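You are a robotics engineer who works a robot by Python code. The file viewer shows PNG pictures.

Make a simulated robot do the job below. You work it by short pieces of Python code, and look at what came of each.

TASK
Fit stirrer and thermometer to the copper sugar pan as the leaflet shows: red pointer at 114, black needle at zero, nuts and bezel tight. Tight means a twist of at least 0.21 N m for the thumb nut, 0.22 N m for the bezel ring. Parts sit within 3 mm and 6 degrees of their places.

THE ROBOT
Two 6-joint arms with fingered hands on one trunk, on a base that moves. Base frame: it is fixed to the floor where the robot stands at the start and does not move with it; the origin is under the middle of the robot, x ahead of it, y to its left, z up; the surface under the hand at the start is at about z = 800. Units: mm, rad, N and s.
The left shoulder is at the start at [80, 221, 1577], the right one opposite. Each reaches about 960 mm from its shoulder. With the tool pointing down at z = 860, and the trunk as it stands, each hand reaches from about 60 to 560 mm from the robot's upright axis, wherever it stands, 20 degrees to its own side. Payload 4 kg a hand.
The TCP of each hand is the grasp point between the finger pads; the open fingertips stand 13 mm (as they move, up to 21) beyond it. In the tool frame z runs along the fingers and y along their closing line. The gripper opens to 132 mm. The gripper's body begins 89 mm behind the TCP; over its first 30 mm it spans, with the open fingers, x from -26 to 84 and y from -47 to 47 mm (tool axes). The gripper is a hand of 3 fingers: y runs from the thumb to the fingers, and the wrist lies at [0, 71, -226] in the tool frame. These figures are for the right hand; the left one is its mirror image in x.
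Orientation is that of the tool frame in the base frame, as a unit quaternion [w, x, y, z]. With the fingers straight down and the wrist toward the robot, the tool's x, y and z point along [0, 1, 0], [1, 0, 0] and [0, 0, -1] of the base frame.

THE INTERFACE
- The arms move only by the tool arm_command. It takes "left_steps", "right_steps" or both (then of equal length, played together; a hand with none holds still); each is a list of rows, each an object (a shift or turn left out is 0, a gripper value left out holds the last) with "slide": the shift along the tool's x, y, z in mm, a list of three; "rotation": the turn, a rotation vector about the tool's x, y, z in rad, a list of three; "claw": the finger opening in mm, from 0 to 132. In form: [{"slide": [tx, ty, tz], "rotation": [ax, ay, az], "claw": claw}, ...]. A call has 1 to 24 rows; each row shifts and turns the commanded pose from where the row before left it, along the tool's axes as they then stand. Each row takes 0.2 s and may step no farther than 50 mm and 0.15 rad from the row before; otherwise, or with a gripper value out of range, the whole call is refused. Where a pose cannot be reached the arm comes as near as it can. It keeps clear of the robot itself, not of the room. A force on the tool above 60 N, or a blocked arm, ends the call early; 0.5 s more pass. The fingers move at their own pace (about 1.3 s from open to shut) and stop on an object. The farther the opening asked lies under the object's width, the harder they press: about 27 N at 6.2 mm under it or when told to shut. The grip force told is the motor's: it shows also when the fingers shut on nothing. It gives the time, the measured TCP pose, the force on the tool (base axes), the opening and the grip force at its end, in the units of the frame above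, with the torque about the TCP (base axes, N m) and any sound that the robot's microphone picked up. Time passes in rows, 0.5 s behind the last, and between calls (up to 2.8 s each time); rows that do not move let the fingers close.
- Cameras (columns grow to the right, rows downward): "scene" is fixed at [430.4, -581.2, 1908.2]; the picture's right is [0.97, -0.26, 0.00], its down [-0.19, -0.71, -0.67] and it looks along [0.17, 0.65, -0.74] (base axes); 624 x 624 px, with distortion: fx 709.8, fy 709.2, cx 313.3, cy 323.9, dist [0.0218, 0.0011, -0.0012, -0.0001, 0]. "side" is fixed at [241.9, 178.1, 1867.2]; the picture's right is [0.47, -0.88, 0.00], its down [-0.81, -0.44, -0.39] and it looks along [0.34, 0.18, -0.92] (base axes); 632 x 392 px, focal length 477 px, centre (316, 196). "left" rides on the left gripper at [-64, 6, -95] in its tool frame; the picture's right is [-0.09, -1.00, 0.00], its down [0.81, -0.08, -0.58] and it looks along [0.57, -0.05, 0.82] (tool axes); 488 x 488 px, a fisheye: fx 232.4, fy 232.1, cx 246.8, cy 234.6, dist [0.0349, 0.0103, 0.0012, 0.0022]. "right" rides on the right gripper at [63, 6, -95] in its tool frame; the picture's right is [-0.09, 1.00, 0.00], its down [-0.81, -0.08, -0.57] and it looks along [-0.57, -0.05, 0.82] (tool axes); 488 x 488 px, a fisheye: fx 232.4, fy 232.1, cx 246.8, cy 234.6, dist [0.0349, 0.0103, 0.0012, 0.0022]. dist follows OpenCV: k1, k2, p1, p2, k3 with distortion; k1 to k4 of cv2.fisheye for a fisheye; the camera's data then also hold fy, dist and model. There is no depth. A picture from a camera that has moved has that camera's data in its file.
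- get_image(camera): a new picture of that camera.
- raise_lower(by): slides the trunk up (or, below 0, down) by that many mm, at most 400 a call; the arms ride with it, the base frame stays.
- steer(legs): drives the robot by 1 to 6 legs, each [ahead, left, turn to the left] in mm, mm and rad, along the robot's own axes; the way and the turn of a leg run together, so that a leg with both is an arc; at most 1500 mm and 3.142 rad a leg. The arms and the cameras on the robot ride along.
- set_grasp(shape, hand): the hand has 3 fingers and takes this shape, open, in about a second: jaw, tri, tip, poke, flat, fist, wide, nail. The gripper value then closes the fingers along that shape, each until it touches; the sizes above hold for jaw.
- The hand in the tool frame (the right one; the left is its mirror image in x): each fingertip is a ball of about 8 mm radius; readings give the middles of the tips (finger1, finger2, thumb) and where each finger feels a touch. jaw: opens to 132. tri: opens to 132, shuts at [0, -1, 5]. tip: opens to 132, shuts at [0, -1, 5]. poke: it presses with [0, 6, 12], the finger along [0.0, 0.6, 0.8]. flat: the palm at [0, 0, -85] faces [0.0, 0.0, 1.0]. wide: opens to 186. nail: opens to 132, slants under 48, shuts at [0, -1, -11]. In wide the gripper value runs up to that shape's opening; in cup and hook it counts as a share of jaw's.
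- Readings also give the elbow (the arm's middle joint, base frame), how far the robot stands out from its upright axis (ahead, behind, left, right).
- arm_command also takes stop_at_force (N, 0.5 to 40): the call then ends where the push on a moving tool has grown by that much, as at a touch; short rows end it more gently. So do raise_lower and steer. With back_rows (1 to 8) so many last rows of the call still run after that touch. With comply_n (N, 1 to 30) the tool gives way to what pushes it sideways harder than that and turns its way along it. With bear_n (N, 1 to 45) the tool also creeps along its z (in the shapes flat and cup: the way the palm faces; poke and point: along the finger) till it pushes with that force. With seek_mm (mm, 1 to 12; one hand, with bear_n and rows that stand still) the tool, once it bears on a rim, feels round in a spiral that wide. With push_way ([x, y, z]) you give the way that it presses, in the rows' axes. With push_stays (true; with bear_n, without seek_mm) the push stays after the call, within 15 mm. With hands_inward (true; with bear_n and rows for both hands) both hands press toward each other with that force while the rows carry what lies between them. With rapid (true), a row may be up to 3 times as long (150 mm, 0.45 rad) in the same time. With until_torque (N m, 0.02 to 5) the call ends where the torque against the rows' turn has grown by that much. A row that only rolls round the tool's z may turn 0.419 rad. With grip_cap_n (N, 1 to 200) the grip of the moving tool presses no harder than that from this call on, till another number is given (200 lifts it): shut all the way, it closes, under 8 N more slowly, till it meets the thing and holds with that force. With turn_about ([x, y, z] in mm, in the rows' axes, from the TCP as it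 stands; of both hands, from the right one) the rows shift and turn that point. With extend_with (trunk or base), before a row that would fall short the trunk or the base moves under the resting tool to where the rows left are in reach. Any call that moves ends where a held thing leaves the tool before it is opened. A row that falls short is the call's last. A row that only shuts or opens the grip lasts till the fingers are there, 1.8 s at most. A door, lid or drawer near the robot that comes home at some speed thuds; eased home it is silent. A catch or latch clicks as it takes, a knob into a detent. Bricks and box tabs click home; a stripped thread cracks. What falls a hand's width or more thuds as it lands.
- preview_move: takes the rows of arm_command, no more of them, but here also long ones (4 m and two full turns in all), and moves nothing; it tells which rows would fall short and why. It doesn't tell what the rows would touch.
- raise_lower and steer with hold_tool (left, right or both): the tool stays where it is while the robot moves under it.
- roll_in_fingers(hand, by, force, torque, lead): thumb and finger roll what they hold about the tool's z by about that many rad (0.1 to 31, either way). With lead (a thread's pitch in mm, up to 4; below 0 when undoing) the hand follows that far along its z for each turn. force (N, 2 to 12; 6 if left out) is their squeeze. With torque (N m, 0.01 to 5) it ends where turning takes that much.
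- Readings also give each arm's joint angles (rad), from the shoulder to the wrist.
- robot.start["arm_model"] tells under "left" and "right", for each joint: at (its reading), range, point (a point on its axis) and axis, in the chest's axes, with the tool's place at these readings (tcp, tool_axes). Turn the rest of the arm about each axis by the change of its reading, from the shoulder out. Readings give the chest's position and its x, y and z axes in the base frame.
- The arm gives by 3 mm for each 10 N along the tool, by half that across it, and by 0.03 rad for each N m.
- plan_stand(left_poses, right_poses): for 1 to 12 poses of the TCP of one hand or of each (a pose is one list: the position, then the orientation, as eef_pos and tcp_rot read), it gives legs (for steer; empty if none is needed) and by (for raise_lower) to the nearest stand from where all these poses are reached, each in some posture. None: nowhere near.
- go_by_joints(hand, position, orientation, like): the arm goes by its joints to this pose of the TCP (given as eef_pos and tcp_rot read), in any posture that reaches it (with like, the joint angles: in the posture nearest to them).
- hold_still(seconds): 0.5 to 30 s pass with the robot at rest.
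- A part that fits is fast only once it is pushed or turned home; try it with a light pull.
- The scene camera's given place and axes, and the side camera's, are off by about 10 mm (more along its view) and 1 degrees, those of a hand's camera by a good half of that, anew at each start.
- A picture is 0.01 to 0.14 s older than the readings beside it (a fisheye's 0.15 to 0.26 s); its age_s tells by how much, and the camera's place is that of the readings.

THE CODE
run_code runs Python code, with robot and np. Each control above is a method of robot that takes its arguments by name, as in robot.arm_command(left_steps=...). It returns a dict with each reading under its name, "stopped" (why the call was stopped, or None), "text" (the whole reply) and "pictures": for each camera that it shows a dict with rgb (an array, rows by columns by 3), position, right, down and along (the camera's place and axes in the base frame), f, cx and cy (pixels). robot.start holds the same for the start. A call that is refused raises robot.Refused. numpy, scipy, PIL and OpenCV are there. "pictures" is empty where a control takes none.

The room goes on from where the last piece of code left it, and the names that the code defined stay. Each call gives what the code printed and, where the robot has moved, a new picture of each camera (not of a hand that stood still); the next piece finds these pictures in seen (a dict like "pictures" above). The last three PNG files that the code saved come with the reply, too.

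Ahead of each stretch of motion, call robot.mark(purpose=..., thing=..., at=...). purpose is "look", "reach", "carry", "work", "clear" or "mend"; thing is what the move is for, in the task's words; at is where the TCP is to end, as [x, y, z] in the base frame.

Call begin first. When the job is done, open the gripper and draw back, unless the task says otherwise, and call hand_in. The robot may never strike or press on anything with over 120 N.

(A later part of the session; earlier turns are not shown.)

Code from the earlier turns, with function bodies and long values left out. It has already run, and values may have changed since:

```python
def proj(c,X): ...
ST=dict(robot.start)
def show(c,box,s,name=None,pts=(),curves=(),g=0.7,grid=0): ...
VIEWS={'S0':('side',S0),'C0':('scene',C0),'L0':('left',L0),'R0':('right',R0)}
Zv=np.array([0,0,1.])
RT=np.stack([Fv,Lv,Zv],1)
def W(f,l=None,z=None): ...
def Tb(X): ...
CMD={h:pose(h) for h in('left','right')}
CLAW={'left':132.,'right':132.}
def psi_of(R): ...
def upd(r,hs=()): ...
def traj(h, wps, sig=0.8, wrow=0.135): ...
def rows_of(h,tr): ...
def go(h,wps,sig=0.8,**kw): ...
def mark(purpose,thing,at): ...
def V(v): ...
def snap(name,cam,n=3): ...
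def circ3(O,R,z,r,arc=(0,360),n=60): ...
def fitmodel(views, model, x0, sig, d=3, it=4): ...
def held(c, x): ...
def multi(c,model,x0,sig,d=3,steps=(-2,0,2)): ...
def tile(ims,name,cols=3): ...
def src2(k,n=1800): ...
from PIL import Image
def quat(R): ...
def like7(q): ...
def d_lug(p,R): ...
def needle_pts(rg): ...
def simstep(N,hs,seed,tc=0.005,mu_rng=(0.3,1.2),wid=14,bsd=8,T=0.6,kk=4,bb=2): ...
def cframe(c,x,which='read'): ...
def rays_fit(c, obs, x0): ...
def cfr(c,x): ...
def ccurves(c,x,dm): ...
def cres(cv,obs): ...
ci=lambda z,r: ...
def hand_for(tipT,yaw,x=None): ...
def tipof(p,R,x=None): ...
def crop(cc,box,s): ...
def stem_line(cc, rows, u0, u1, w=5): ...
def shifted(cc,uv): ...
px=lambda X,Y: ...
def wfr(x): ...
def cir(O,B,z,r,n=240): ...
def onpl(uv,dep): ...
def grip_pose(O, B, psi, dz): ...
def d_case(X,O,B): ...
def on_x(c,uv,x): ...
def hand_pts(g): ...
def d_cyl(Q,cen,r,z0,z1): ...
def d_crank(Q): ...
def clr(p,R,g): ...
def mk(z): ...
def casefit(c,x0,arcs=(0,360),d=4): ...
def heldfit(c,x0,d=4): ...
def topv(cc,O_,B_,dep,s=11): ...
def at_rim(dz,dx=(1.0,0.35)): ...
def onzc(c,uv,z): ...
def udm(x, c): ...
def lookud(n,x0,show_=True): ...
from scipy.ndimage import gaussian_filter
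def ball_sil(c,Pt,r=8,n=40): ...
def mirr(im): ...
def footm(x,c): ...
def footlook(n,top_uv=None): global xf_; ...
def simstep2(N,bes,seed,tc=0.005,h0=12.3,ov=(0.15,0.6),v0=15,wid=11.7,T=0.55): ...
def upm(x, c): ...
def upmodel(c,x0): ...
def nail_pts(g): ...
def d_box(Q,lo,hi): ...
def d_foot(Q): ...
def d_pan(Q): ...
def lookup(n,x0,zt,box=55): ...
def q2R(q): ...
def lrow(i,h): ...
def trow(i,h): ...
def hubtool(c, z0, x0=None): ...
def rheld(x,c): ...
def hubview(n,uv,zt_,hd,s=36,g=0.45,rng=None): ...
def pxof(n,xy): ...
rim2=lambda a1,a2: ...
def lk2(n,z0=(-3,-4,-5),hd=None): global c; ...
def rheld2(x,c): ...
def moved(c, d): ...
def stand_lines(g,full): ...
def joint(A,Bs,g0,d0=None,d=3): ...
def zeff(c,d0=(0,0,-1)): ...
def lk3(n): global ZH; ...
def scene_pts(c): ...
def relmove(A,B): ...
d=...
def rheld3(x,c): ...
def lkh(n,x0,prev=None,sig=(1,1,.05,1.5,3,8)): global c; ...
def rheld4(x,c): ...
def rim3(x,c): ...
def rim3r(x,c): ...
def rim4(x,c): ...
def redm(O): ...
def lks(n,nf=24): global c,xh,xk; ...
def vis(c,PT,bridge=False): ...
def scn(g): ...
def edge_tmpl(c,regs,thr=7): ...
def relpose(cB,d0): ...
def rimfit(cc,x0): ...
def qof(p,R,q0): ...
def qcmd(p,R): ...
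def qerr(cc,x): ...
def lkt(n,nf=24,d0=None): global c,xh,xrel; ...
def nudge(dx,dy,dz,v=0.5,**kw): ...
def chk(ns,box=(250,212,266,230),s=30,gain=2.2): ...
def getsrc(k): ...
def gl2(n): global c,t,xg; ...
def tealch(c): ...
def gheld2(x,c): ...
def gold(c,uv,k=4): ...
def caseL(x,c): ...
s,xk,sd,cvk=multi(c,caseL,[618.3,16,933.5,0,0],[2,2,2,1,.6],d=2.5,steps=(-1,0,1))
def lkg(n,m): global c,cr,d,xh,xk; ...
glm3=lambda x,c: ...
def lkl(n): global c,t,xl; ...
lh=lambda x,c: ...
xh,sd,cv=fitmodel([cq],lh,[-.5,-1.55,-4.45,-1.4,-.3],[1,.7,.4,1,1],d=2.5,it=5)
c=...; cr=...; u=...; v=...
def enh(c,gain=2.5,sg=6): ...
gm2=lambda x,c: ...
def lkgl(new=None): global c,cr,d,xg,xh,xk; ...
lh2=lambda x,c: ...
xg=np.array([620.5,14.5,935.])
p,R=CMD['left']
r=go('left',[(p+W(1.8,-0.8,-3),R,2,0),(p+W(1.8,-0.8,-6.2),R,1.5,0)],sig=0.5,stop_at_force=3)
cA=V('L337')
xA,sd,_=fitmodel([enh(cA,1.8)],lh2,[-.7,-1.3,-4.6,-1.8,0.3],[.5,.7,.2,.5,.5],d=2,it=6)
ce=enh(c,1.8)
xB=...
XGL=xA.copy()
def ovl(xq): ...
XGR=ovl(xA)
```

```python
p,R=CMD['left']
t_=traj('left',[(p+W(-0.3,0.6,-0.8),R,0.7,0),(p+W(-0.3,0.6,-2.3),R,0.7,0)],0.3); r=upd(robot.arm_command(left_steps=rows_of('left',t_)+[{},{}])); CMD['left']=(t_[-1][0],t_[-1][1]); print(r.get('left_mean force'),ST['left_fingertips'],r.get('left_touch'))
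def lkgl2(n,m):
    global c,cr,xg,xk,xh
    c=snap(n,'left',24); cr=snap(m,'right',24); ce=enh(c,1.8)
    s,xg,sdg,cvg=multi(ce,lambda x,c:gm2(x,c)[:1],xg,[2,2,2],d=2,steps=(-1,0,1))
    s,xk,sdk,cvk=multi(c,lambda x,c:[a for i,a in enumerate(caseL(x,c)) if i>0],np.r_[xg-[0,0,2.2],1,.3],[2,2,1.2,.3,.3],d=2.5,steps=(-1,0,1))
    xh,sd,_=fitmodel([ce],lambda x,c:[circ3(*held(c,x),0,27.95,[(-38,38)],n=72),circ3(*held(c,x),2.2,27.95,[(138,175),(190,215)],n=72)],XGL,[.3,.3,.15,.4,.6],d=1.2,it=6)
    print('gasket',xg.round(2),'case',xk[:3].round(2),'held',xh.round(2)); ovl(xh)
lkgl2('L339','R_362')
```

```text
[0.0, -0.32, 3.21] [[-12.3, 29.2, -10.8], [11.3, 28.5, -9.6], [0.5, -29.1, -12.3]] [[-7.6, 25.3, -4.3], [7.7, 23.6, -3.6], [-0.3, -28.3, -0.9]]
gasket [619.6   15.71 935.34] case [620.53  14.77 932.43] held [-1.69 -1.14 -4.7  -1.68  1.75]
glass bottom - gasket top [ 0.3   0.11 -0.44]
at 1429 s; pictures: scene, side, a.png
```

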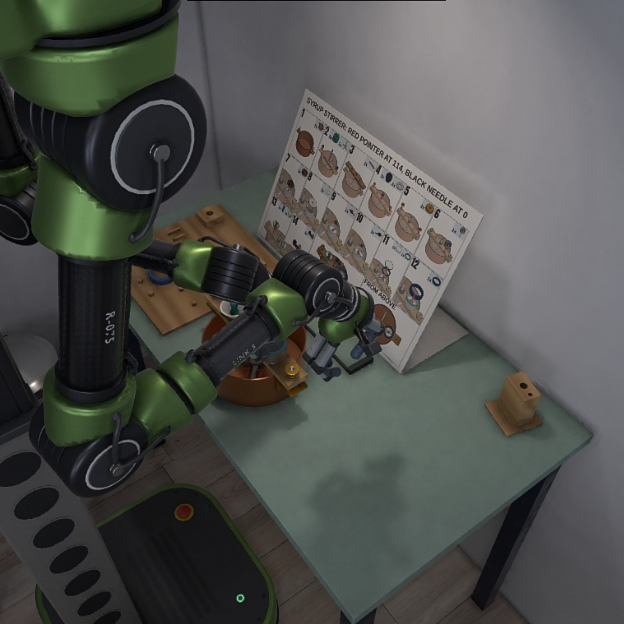

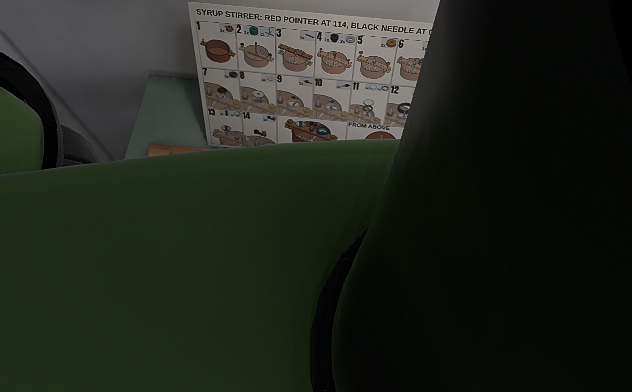

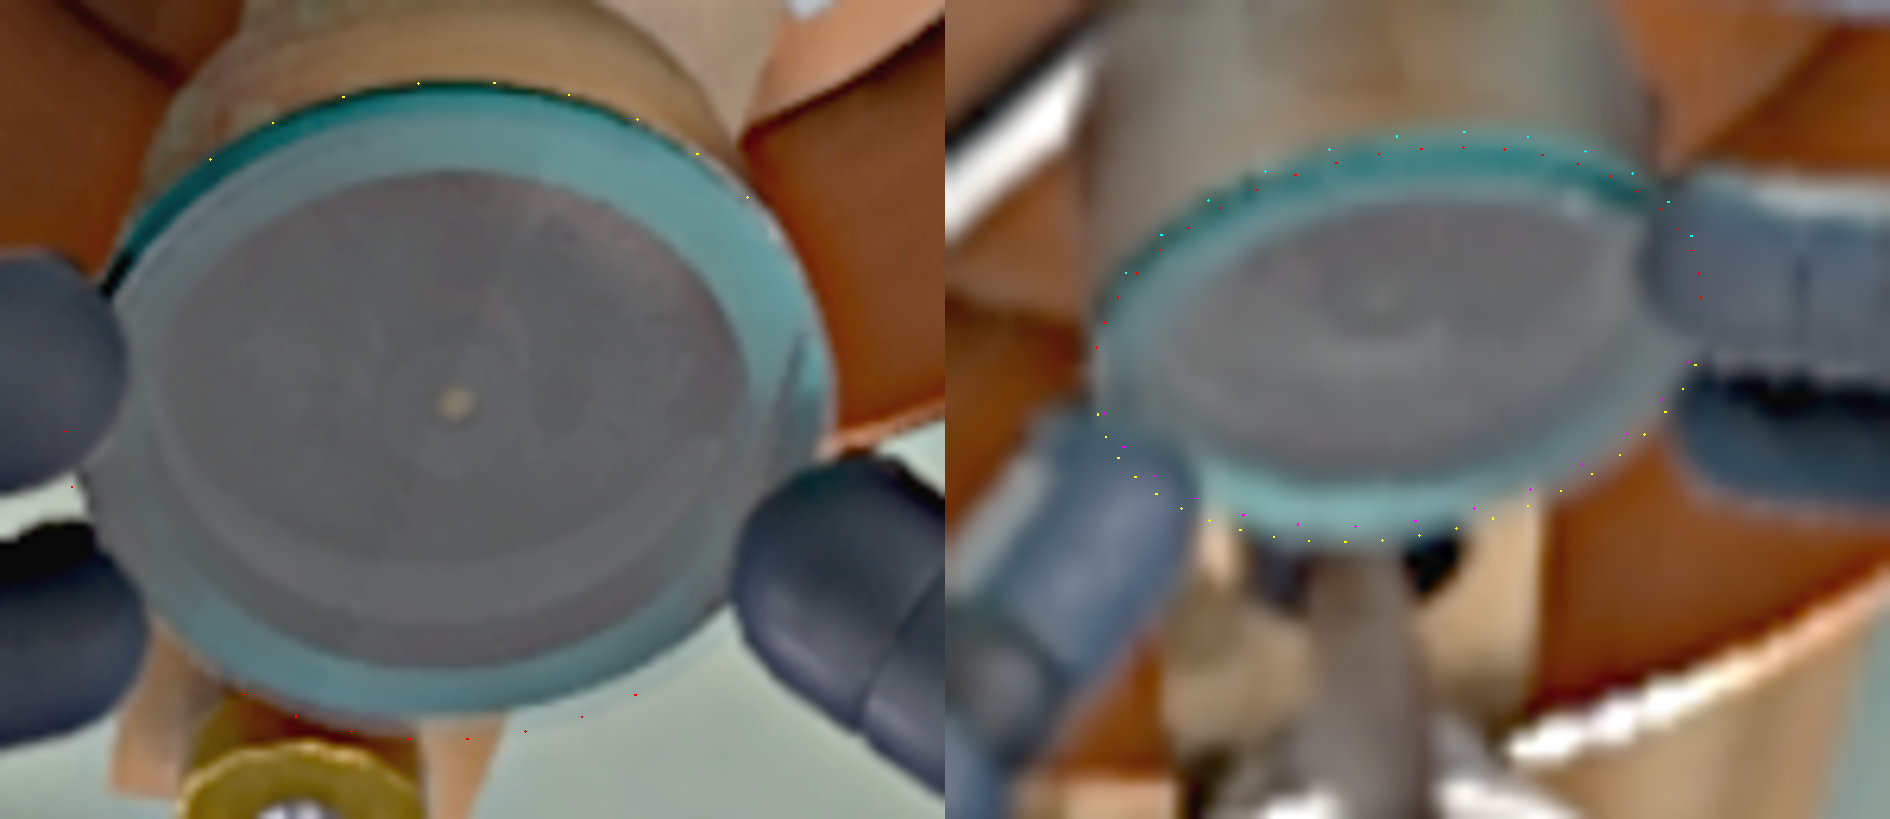

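```python
p,R=CMD['left']; mark('clear','glass',p+Zv*25)
r=upd(robot.arm_command(left_steps=[{'slide':[float(v) for v in R.T@(Zv*0.8)]},{'claw':48}])); CLAW['left']=48; CMD['left']=(p+Zv*0.8,R); print(r.get('left_touch'),r['left_wrist_force'])
r=go('left',[(p+Zv*9,R,4,48),(p+Zv*24+W(-1,1,0),R,9,48)],sig=0.6); print(ST['left_fingertips'],r.get('left_touch'))
c=snap('L340','left',32); cr=snap('R_363','right',24); ce=enh(c,1.8)
s,xg,sdg,cvg=multi(ce,lambda x,c:[circ3(W(x[:3]),RT,0,22.37,(0,355),n=72)],xg,[2,2,2],d=2.5,steps=(-1,0,1))
s,xk,sdk,cvk=multi(c,lambda x,c:[a for i,a in enumerate(caseL(x,c)) if i>0],np.r_[xg-[0,0,2.2],1,.3],[2,2,1.2,.3,.3],d=2.5,steps=(-1,0,1)); print(xg.round(2),xk.round(2))
uv=np.ravel(proj(c,W(xg))); cur=[proj(c,circ3(W(xg),RT,0,28,n=36)[0]),proj(c,circ3(W(xg),RT,2.5,28,n=36)[0])]
show(ce,(uv[0]-58,uv[1]-52,uv[0]+58,uv[1]+48),11,'a.png',g=0.6,curves=cur)
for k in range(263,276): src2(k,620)
```

```text
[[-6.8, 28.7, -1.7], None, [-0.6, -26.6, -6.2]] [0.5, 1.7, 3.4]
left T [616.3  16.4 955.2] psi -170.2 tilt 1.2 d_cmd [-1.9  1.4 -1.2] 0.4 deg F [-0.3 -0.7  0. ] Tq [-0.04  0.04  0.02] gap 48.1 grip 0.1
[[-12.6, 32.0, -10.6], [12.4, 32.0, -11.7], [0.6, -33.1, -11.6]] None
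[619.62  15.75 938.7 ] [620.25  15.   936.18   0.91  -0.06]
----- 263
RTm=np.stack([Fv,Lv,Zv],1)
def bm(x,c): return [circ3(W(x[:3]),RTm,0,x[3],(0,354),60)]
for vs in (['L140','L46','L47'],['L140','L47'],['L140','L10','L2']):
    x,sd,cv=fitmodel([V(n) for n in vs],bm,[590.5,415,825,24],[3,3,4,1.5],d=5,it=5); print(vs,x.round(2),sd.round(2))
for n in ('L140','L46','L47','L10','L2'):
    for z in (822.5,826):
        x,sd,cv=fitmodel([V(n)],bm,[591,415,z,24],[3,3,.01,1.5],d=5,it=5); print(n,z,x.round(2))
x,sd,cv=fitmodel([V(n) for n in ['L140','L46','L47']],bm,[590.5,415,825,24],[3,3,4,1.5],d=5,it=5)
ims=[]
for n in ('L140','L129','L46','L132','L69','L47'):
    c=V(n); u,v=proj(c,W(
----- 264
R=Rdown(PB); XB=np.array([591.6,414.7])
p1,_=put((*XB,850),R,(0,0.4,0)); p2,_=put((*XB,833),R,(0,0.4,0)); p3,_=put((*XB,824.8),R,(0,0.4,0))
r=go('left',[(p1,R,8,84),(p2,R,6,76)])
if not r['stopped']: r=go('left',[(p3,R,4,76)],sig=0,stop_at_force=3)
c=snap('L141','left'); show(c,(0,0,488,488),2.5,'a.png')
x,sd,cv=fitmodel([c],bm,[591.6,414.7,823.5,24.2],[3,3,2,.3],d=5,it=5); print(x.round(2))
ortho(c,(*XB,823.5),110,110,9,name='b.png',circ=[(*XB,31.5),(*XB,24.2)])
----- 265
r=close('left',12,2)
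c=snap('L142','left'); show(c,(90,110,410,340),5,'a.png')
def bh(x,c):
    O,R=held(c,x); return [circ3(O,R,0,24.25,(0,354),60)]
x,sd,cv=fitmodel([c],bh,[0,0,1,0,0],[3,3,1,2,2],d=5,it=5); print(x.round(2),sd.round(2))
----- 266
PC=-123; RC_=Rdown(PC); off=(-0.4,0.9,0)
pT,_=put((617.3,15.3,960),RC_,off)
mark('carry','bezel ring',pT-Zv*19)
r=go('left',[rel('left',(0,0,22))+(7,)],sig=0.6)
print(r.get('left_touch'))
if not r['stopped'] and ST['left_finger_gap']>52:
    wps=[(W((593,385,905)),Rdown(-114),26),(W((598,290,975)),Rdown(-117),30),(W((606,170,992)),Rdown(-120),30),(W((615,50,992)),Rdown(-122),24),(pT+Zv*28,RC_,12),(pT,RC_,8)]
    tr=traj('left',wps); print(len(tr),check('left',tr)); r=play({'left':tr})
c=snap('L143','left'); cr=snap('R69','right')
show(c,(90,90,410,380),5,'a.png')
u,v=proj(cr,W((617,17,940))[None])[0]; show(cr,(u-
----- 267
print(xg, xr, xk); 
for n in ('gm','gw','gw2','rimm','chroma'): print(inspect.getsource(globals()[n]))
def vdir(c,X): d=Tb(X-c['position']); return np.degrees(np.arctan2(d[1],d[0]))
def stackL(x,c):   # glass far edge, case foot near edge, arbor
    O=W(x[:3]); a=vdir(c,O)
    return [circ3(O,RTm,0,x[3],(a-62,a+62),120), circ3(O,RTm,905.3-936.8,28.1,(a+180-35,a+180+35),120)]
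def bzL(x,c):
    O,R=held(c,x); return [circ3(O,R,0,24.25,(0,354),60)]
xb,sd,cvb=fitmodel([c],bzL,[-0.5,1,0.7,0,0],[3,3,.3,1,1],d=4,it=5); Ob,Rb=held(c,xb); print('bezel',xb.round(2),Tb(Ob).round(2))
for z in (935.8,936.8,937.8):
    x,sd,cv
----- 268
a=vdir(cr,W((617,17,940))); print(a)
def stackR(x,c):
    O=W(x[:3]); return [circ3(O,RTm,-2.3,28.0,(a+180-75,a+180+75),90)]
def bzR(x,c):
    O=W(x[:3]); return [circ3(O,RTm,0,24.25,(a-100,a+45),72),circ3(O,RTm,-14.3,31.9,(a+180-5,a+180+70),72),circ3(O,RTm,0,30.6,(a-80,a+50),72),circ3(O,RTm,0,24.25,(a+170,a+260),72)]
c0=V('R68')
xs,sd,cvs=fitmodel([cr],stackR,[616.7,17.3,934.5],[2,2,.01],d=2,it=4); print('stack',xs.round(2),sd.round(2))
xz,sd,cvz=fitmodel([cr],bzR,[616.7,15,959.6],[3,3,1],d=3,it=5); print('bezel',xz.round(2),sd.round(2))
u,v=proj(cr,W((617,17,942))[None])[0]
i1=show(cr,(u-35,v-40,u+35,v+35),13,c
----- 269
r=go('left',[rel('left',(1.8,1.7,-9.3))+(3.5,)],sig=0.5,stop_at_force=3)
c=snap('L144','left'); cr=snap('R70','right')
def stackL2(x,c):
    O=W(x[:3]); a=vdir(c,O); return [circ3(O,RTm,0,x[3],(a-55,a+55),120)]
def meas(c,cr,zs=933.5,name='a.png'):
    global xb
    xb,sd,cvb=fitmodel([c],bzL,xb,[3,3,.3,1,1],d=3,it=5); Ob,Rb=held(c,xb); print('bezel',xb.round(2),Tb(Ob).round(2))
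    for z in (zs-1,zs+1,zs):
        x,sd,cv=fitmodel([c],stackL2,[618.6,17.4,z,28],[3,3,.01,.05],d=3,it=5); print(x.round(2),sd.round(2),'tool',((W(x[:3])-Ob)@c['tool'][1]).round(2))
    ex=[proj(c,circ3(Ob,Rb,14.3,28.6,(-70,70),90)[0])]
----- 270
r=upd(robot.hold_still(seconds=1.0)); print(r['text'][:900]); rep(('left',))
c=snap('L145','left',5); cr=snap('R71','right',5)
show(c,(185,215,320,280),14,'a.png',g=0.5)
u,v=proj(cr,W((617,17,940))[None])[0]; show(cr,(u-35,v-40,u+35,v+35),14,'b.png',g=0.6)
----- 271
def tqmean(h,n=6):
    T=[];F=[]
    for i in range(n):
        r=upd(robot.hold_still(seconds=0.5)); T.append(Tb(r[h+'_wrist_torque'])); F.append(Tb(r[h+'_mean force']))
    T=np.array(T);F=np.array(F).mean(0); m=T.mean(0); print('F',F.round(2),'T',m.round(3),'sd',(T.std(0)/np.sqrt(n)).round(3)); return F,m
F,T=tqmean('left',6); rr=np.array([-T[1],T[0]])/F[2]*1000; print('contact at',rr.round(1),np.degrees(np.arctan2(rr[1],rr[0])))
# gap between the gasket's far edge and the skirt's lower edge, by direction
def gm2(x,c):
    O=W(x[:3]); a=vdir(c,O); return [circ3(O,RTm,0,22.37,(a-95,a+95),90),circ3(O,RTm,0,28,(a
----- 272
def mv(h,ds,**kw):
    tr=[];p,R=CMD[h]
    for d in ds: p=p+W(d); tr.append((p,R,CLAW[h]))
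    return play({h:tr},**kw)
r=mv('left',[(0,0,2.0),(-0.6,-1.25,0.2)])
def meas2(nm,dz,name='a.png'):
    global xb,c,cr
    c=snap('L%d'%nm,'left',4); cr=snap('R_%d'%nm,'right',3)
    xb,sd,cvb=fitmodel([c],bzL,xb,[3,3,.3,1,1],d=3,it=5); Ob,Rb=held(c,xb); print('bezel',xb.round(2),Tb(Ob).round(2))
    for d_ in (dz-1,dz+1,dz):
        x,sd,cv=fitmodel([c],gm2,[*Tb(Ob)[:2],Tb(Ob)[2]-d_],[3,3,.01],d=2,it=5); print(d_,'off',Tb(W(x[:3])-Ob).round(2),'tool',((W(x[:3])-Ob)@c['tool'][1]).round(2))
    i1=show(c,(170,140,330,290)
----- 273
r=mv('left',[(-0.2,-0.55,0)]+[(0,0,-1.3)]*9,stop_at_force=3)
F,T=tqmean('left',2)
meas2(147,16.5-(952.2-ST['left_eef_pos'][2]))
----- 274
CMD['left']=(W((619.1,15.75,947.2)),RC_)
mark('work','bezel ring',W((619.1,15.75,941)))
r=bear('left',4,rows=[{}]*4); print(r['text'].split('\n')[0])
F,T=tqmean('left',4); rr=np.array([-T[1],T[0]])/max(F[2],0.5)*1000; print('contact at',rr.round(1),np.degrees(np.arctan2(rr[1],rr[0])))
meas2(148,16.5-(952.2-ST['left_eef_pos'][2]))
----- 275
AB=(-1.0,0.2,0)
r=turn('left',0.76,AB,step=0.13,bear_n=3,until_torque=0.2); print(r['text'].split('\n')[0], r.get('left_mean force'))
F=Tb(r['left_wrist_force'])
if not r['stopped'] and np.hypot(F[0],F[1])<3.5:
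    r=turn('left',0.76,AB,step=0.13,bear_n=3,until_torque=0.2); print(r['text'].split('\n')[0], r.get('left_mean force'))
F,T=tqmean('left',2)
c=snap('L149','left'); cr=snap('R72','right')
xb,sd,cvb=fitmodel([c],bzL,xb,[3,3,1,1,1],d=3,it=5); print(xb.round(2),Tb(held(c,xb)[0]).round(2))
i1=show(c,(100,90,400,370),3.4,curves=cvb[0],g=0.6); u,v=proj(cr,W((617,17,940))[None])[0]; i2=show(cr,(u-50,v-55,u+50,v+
at 1432 s; pictures: scene, left, side, a.png
```

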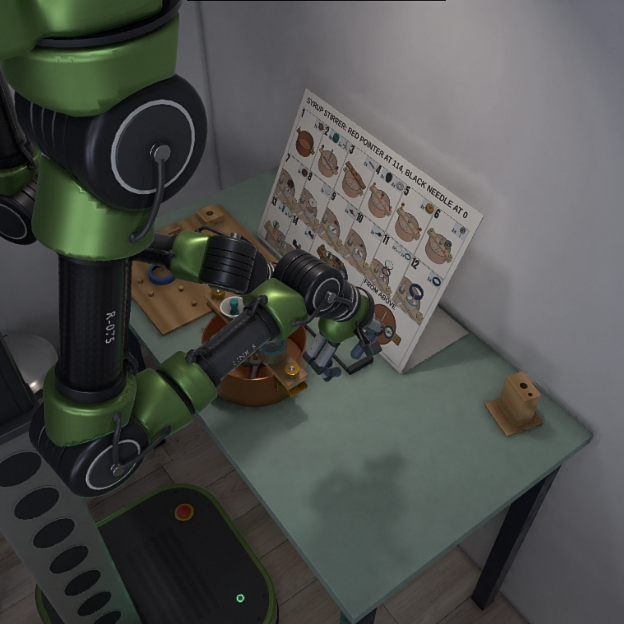

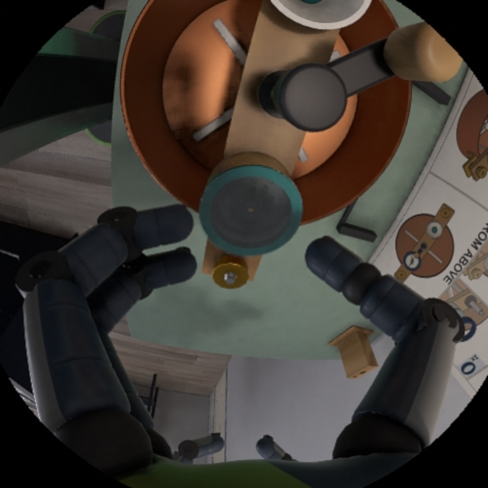

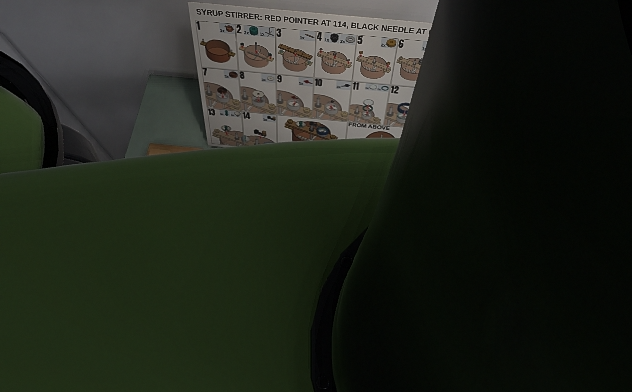

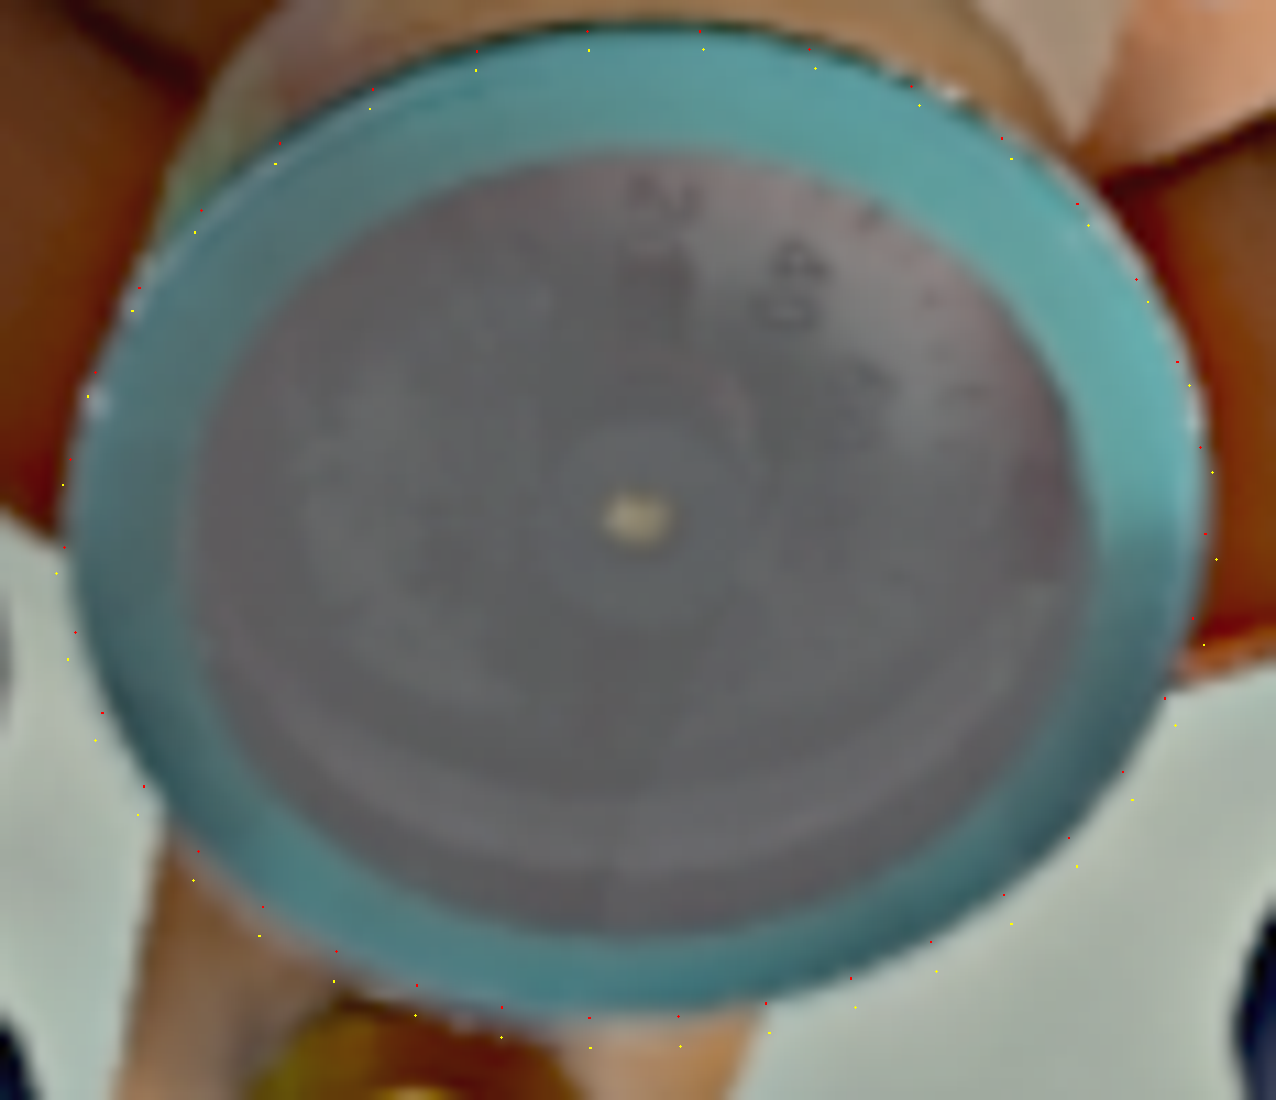

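```python
import inspect
for h in ('left','right'):
    p,R=CMD[h]; print(h,Tb(p).round(2),psi_of(R),CLAW[h])
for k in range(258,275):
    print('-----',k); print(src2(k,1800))
```

```text
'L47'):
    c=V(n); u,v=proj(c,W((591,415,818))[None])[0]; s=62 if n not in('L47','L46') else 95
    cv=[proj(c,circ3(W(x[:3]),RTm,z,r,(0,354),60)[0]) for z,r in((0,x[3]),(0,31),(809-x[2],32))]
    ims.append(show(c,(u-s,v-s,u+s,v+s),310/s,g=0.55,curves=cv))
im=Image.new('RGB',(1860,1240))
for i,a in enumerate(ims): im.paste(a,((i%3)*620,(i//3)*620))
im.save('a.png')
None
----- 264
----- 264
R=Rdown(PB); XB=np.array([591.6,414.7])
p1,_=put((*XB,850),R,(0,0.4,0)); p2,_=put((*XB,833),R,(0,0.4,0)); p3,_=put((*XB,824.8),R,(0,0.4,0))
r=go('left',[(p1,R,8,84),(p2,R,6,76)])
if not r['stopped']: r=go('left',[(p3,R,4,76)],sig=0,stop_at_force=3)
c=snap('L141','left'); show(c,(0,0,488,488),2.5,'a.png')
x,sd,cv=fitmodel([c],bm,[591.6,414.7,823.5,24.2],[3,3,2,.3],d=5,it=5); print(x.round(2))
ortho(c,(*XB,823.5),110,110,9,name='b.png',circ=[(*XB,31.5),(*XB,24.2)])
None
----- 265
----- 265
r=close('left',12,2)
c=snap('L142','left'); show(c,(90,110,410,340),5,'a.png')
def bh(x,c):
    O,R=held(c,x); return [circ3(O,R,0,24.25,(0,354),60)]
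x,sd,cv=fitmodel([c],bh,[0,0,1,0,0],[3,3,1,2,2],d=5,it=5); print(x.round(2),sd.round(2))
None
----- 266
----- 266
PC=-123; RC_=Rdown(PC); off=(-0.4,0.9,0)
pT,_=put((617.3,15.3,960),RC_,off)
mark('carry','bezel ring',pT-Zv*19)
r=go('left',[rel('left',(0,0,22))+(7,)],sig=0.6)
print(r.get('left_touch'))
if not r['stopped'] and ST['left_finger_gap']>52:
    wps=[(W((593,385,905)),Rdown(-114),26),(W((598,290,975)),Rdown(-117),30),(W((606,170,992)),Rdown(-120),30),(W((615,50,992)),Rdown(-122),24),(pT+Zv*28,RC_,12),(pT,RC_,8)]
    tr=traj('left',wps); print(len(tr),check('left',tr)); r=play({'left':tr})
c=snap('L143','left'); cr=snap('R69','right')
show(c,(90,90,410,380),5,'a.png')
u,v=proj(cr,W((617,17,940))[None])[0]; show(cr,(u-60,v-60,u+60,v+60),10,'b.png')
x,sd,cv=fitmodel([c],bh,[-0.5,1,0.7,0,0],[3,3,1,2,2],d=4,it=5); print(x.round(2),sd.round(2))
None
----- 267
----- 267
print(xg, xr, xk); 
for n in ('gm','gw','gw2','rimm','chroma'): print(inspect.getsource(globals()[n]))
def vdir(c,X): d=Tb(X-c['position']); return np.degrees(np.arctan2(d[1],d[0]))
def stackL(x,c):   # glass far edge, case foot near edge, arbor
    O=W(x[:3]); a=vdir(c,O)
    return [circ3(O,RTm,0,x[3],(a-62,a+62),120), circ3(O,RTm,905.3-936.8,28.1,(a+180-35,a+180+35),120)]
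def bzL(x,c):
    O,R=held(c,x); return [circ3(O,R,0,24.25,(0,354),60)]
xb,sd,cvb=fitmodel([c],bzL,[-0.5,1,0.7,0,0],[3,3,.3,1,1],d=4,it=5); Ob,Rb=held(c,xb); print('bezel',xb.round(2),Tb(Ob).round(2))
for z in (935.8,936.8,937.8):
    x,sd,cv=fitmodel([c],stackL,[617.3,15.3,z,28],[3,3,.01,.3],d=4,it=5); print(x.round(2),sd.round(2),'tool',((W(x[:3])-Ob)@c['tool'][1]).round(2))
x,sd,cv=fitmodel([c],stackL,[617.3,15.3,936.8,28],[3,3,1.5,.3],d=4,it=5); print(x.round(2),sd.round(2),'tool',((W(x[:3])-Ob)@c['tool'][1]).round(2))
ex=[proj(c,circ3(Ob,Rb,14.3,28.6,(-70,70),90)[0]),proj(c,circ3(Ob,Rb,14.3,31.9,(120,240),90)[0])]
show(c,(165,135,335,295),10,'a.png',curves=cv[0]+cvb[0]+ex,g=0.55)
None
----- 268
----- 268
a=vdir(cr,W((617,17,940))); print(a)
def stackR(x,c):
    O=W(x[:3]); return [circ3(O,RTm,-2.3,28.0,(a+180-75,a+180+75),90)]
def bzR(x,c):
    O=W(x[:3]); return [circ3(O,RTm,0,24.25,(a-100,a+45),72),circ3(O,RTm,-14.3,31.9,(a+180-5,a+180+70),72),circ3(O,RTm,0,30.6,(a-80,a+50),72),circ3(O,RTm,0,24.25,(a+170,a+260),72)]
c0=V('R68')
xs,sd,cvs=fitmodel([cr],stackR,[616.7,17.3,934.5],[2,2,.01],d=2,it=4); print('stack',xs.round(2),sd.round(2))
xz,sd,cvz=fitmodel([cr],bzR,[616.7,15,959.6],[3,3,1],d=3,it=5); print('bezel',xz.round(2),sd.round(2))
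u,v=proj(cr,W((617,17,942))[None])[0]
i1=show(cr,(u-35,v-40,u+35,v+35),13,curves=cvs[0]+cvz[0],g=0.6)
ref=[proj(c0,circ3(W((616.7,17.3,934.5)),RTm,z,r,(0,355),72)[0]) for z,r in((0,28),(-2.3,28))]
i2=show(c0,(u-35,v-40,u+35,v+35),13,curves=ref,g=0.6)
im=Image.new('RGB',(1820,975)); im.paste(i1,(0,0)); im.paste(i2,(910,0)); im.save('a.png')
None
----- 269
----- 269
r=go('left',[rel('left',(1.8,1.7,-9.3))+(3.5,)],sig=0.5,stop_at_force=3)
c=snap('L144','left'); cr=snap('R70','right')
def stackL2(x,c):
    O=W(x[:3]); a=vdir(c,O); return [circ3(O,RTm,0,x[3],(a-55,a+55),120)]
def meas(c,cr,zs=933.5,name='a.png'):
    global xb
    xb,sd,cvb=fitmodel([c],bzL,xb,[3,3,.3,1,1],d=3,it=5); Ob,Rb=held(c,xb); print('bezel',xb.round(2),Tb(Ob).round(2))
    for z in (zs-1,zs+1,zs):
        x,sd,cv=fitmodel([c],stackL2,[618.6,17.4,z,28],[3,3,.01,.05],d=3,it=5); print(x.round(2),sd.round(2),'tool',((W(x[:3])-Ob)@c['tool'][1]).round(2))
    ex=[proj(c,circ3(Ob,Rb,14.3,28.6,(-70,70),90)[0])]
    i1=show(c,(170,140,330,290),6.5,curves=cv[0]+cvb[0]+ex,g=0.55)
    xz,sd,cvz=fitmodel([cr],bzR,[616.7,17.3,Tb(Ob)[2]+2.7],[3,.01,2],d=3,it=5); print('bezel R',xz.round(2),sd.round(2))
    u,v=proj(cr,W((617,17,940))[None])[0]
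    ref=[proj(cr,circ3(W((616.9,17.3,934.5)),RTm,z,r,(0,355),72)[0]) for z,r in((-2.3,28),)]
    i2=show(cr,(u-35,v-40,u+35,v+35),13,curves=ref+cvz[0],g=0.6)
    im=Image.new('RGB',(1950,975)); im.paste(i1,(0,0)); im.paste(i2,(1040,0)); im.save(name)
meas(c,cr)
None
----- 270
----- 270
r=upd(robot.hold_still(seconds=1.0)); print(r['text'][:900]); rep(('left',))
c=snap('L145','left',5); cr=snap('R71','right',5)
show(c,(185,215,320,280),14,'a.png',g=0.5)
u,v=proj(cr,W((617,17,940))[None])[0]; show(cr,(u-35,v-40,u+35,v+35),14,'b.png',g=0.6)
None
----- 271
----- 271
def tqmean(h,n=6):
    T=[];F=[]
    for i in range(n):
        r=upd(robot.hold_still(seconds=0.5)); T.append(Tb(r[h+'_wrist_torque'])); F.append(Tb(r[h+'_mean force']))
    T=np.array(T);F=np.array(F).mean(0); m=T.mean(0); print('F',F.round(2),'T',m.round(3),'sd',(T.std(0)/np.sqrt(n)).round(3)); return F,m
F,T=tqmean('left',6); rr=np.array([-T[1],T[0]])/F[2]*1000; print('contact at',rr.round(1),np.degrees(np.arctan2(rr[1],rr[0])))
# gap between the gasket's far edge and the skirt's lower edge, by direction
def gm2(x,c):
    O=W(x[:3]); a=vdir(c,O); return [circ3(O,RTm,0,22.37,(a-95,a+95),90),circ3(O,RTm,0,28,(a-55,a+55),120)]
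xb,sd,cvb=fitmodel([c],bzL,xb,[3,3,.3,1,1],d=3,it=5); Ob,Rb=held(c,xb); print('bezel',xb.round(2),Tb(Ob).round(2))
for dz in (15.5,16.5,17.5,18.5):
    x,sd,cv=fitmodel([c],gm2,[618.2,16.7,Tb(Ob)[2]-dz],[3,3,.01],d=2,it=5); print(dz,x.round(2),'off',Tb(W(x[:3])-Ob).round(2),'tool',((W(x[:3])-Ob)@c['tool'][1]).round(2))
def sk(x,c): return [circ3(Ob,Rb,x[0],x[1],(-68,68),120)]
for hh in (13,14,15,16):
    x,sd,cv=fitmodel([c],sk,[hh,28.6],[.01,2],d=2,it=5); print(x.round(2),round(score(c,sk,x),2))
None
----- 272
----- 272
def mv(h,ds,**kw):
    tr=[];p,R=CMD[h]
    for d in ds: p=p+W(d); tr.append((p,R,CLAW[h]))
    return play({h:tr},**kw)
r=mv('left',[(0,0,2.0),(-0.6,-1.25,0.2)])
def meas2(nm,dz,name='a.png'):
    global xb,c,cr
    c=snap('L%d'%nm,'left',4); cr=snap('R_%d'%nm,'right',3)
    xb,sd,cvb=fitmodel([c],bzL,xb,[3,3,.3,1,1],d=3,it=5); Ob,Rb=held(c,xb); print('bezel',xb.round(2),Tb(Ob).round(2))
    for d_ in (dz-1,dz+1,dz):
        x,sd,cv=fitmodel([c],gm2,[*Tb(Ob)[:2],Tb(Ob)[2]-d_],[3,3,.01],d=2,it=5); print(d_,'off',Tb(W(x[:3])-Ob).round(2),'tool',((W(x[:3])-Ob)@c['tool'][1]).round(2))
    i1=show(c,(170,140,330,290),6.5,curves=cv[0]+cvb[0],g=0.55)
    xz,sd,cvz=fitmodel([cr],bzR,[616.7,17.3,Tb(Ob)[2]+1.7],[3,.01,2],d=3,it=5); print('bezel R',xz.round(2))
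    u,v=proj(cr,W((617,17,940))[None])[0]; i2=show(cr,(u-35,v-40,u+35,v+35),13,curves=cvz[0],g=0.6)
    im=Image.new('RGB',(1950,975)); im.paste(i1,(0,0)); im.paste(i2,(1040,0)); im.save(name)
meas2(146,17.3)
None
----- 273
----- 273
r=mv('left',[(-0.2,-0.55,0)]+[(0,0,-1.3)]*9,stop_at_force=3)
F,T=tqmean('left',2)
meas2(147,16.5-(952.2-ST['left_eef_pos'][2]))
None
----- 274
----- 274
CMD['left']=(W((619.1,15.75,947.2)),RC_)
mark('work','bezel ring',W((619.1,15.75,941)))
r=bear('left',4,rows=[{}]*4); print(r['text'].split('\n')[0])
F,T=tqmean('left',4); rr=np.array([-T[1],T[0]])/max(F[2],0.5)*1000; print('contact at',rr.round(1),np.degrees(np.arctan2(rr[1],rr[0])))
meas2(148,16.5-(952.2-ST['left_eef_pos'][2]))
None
at 1432 s; pictures: none, as the robot has not moved
```

```python
for h in ('left','right'):
    p,R=CMD[h]; print(h,Tb(p).round(2),psi_of(R),CLAW[h])
import io,contextlib
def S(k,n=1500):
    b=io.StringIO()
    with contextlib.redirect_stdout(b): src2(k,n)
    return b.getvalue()
for k in range(275,287): print(S(k,1100))
```

```text
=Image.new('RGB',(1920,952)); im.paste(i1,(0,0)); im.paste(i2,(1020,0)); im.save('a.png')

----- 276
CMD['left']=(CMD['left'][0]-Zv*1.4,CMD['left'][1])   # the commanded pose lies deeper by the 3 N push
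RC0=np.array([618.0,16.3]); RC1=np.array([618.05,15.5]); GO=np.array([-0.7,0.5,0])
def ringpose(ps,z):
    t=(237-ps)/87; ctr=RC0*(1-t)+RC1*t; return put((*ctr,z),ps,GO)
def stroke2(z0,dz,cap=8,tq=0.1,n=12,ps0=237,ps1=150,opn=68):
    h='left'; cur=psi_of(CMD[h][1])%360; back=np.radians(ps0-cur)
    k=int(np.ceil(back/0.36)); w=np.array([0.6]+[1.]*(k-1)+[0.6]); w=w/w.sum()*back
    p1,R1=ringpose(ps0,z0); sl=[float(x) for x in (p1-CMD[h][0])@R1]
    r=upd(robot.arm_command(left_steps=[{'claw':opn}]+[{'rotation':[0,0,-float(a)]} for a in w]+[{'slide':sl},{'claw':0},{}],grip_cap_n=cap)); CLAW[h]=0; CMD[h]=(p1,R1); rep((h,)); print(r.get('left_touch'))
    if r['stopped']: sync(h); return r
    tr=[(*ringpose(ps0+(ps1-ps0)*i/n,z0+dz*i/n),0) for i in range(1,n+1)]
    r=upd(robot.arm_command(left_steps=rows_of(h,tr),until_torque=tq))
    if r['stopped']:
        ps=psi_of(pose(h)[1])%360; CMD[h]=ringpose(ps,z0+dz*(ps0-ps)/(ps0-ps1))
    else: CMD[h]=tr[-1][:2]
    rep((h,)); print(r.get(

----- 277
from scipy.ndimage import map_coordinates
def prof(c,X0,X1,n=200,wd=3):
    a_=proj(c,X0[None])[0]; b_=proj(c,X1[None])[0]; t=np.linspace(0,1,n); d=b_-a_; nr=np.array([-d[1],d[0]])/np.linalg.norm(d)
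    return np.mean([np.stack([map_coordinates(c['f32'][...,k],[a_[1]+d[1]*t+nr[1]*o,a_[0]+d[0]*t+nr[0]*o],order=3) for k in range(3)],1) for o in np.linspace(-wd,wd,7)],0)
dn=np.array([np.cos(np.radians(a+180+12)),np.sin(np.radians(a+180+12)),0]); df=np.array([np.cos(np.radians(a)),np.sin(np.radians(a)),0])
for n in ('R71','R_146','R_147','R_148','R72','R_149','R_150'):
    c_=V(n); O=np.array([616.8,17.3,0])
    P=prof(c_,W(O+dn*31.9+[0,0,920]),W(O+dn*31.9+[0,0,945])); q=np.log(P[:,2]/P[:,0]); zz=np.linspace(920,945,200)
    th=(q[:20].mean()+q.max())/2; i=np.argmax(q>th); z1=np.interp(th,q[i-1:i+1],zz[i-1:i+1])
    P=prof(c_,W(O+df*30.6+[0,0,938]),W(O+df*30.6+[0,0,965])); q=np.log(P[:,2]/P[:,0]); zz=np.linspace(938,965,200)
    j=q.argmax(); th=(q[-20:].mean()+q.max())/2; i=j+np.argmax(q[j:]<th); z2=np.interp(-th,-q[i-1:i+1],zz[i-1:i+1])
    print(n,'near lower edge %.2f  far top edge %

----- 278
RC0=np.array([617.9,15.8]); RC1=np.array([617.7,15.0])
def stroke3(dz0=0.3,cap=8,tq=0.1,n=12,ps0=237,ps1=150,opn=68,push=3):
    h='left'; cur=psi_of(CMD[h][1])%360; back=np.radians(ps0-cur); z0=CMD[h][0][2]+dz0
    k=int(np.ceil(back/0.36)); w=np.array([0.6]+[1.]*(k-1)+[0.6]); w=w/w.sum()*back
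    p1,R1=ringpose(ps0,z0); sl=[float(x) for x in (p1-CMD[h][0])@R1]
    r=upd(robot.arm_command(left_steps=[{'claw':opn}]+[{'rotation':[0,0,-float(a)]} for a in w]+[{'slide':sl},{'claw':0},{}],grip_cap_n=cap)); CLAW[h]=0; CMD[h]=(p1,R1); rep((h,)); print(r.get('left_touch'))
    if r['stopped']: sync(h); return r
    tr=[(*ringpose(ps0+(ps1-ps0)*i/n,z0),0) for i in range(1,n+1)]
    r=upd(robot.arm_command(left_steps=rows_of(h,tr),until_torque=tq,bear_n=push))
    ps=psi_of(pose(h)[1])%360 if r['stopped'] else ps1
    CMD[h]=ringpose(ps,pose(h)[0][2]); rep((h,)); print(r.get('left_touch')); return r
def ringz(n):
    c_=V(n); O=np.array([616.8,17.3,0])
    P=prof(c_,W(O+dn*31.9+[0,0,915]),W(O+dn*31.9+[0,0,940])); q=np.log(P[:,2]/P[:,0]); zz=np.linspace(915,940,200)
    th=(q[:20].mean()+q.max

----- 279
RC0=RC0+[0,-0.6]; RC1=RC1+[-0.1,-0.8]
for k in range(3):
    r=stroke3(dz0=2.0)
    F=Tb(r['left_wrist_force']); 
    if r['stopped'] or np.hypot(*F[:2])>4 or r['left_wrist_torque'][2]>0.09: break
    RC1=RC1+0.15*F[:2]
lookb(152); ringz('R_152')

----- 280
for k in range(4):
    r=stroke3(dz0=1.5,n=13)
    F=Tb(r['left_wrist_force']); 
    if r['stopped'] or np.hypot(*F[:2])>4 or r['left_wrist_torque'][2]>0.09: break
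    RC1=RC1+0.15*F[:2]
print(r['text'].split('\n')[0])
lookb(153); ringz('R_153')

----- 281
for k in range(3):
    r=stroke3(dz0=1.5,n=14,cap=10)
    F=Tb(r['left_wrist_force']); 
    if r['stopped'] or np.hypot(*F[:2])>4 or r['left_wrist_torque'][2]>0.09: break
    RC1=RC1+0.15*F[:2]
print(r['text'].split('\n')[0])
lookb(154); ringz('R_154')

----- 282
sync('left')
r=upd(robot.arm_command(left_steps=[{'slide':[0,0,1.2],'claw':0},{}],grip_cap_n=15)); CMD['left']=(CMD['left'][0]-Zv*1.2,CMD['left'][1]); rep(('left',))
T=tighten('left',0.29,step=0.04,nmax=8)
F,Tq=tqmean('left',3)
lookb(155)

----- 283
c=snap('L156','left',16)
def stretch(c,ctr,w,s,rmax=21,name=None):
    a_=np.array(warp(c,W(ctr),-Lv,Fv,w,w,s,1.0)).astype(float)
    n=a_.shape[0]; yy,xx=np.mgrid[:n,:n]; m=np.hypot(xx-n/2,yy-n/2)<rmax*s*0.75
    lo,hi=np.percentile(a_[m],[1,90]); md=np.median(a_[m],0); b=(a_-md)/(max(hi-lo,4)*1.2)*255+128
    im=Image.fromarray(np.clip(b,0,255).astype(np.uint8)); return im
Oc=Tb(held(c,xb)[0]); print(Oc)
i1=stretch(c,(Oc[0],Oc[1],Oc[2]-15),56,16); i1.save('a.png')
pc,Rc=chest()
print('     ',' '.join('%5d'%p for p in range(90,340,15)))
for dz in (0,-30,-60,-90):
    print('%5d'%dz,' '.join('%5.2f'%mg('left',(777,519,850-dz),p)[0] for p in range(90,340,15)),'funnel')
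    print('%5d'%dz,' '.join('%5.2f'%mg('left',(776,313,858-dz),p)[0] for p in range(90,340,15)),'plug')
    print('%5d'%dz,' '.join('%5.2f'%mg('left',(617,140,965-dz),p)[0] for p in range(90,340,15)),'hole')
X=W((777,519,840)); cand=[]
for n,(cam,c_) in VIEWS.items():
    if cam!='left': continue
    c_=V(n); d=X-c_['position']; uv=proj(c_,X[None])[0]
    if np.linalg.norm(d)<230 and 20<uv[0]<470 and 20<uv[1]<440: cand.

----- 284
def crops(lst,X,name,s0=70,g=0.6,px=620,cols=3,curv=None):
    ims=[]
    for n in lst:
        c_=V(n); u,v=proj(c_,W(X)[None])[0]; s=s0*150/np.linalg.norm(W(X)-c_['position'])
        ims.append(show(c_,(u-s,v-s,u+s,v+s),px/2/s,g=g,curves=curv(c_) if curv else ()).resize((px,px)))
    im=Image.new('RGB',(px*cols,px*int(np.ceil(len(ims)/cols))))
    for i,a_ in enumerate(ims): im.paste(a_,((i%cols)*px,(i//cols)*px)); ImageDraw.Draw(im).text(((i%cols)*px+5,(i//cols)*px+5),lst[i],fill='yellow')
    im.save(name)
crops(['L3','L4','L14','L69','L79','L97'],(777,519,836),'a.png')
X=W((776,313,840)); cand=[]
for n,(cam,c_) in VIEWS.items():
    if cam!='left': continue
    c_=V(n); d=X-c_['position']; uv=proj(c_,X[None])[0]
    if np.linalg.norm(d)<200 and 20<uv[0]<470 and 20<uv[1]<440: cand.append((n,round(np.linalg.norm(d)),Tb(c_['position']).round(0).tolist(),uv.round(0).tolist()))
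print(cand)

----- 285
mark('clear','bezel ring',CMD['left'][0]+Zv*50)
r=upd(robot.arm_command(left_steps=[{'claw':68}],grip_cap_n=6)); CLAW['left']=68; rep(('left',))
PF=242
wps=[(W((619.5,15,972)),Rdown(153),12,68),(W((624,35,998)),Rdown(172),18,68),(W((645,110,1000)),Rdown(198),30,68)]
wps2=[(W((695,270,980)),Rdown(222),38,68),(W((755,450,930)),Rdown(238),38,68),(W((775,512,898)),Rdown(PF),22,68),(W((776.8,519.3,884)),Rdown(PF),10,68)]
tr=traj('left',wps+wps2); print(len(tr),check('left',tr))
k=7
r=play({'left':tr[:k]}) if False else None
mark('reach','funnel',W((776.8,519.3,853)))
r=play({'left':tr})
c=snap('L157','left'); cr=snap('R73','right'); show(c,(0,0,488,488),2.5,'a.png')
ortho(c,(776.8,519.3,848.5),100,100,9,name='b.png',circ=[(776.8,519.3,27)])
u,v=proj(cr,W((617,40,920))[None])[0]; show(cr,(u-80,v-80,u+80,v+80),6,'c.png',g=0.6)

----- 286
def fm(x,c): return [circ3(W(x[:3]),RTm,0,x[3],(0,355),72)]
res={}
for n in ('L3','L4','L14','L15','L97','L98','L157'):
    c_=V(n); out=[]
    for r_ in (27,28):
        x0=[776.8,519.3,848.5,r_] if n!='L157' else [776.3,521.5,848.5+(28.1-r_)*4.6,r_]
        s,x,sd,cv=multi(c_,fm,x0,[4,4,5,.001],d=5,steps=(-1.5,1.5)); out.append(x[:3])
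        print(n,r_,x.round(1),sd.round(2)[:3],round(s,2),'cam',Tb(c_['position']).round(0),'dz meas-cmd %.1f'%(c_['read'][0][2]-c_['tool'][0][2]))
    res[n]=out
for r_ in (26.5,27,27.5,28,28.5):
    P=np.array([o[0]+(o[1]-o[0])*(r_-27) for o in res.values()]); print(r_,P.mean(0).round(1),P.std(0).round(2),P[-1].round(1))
at 1432 s; pictures: none, as the robot has not moved
```

```python
print([k for k in VIEWS.keys()][-16:])
c=snap('L341','left',12); cr=snap('R_364','right',12)
ims=[]
for n in ('L339','L341'):
    c_=V(n); u,v=proj(c_,W(xg[:3])[None])[0]; s=62
    ims.append(show(c_,(u-s,v-s,u+s,v+s),7.5,g=0.7))
im=Image.new('RGB',(1880,940))
for i,a_ in enumerate(ims): im.paste(a_,(i*940,0))
im.save('a.png')
ims=[]
for n in ('R_359','R_362','R_364'):
    c_=V(n); u,v=proj(c_,W((617,17,935))[None])[0]; s=38
    ims.append(show(c_,(u-s,v-s,u+s,v+s),8.5,g=0.7))
im=Image.new('RGB',(1950,650))
for i,a_ in enumerate(ims): im.paste(a_,(i*650,0))
im.save('b.png')
print(xg,xk)
```

```text
['L331', 'R_358', 'L332', 'R_359', 'L333', 'L334', 'L335', 'L336', 'L337', 'R_360', 'L338', 'R_361', 'L339', 'R_362', 'L340', 'R_363']
[619.62  15.75 938.7 ] [620.25  15.   936.18   0.91  -0.06]
at 1432 s; pictures: a.png, b.png
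```

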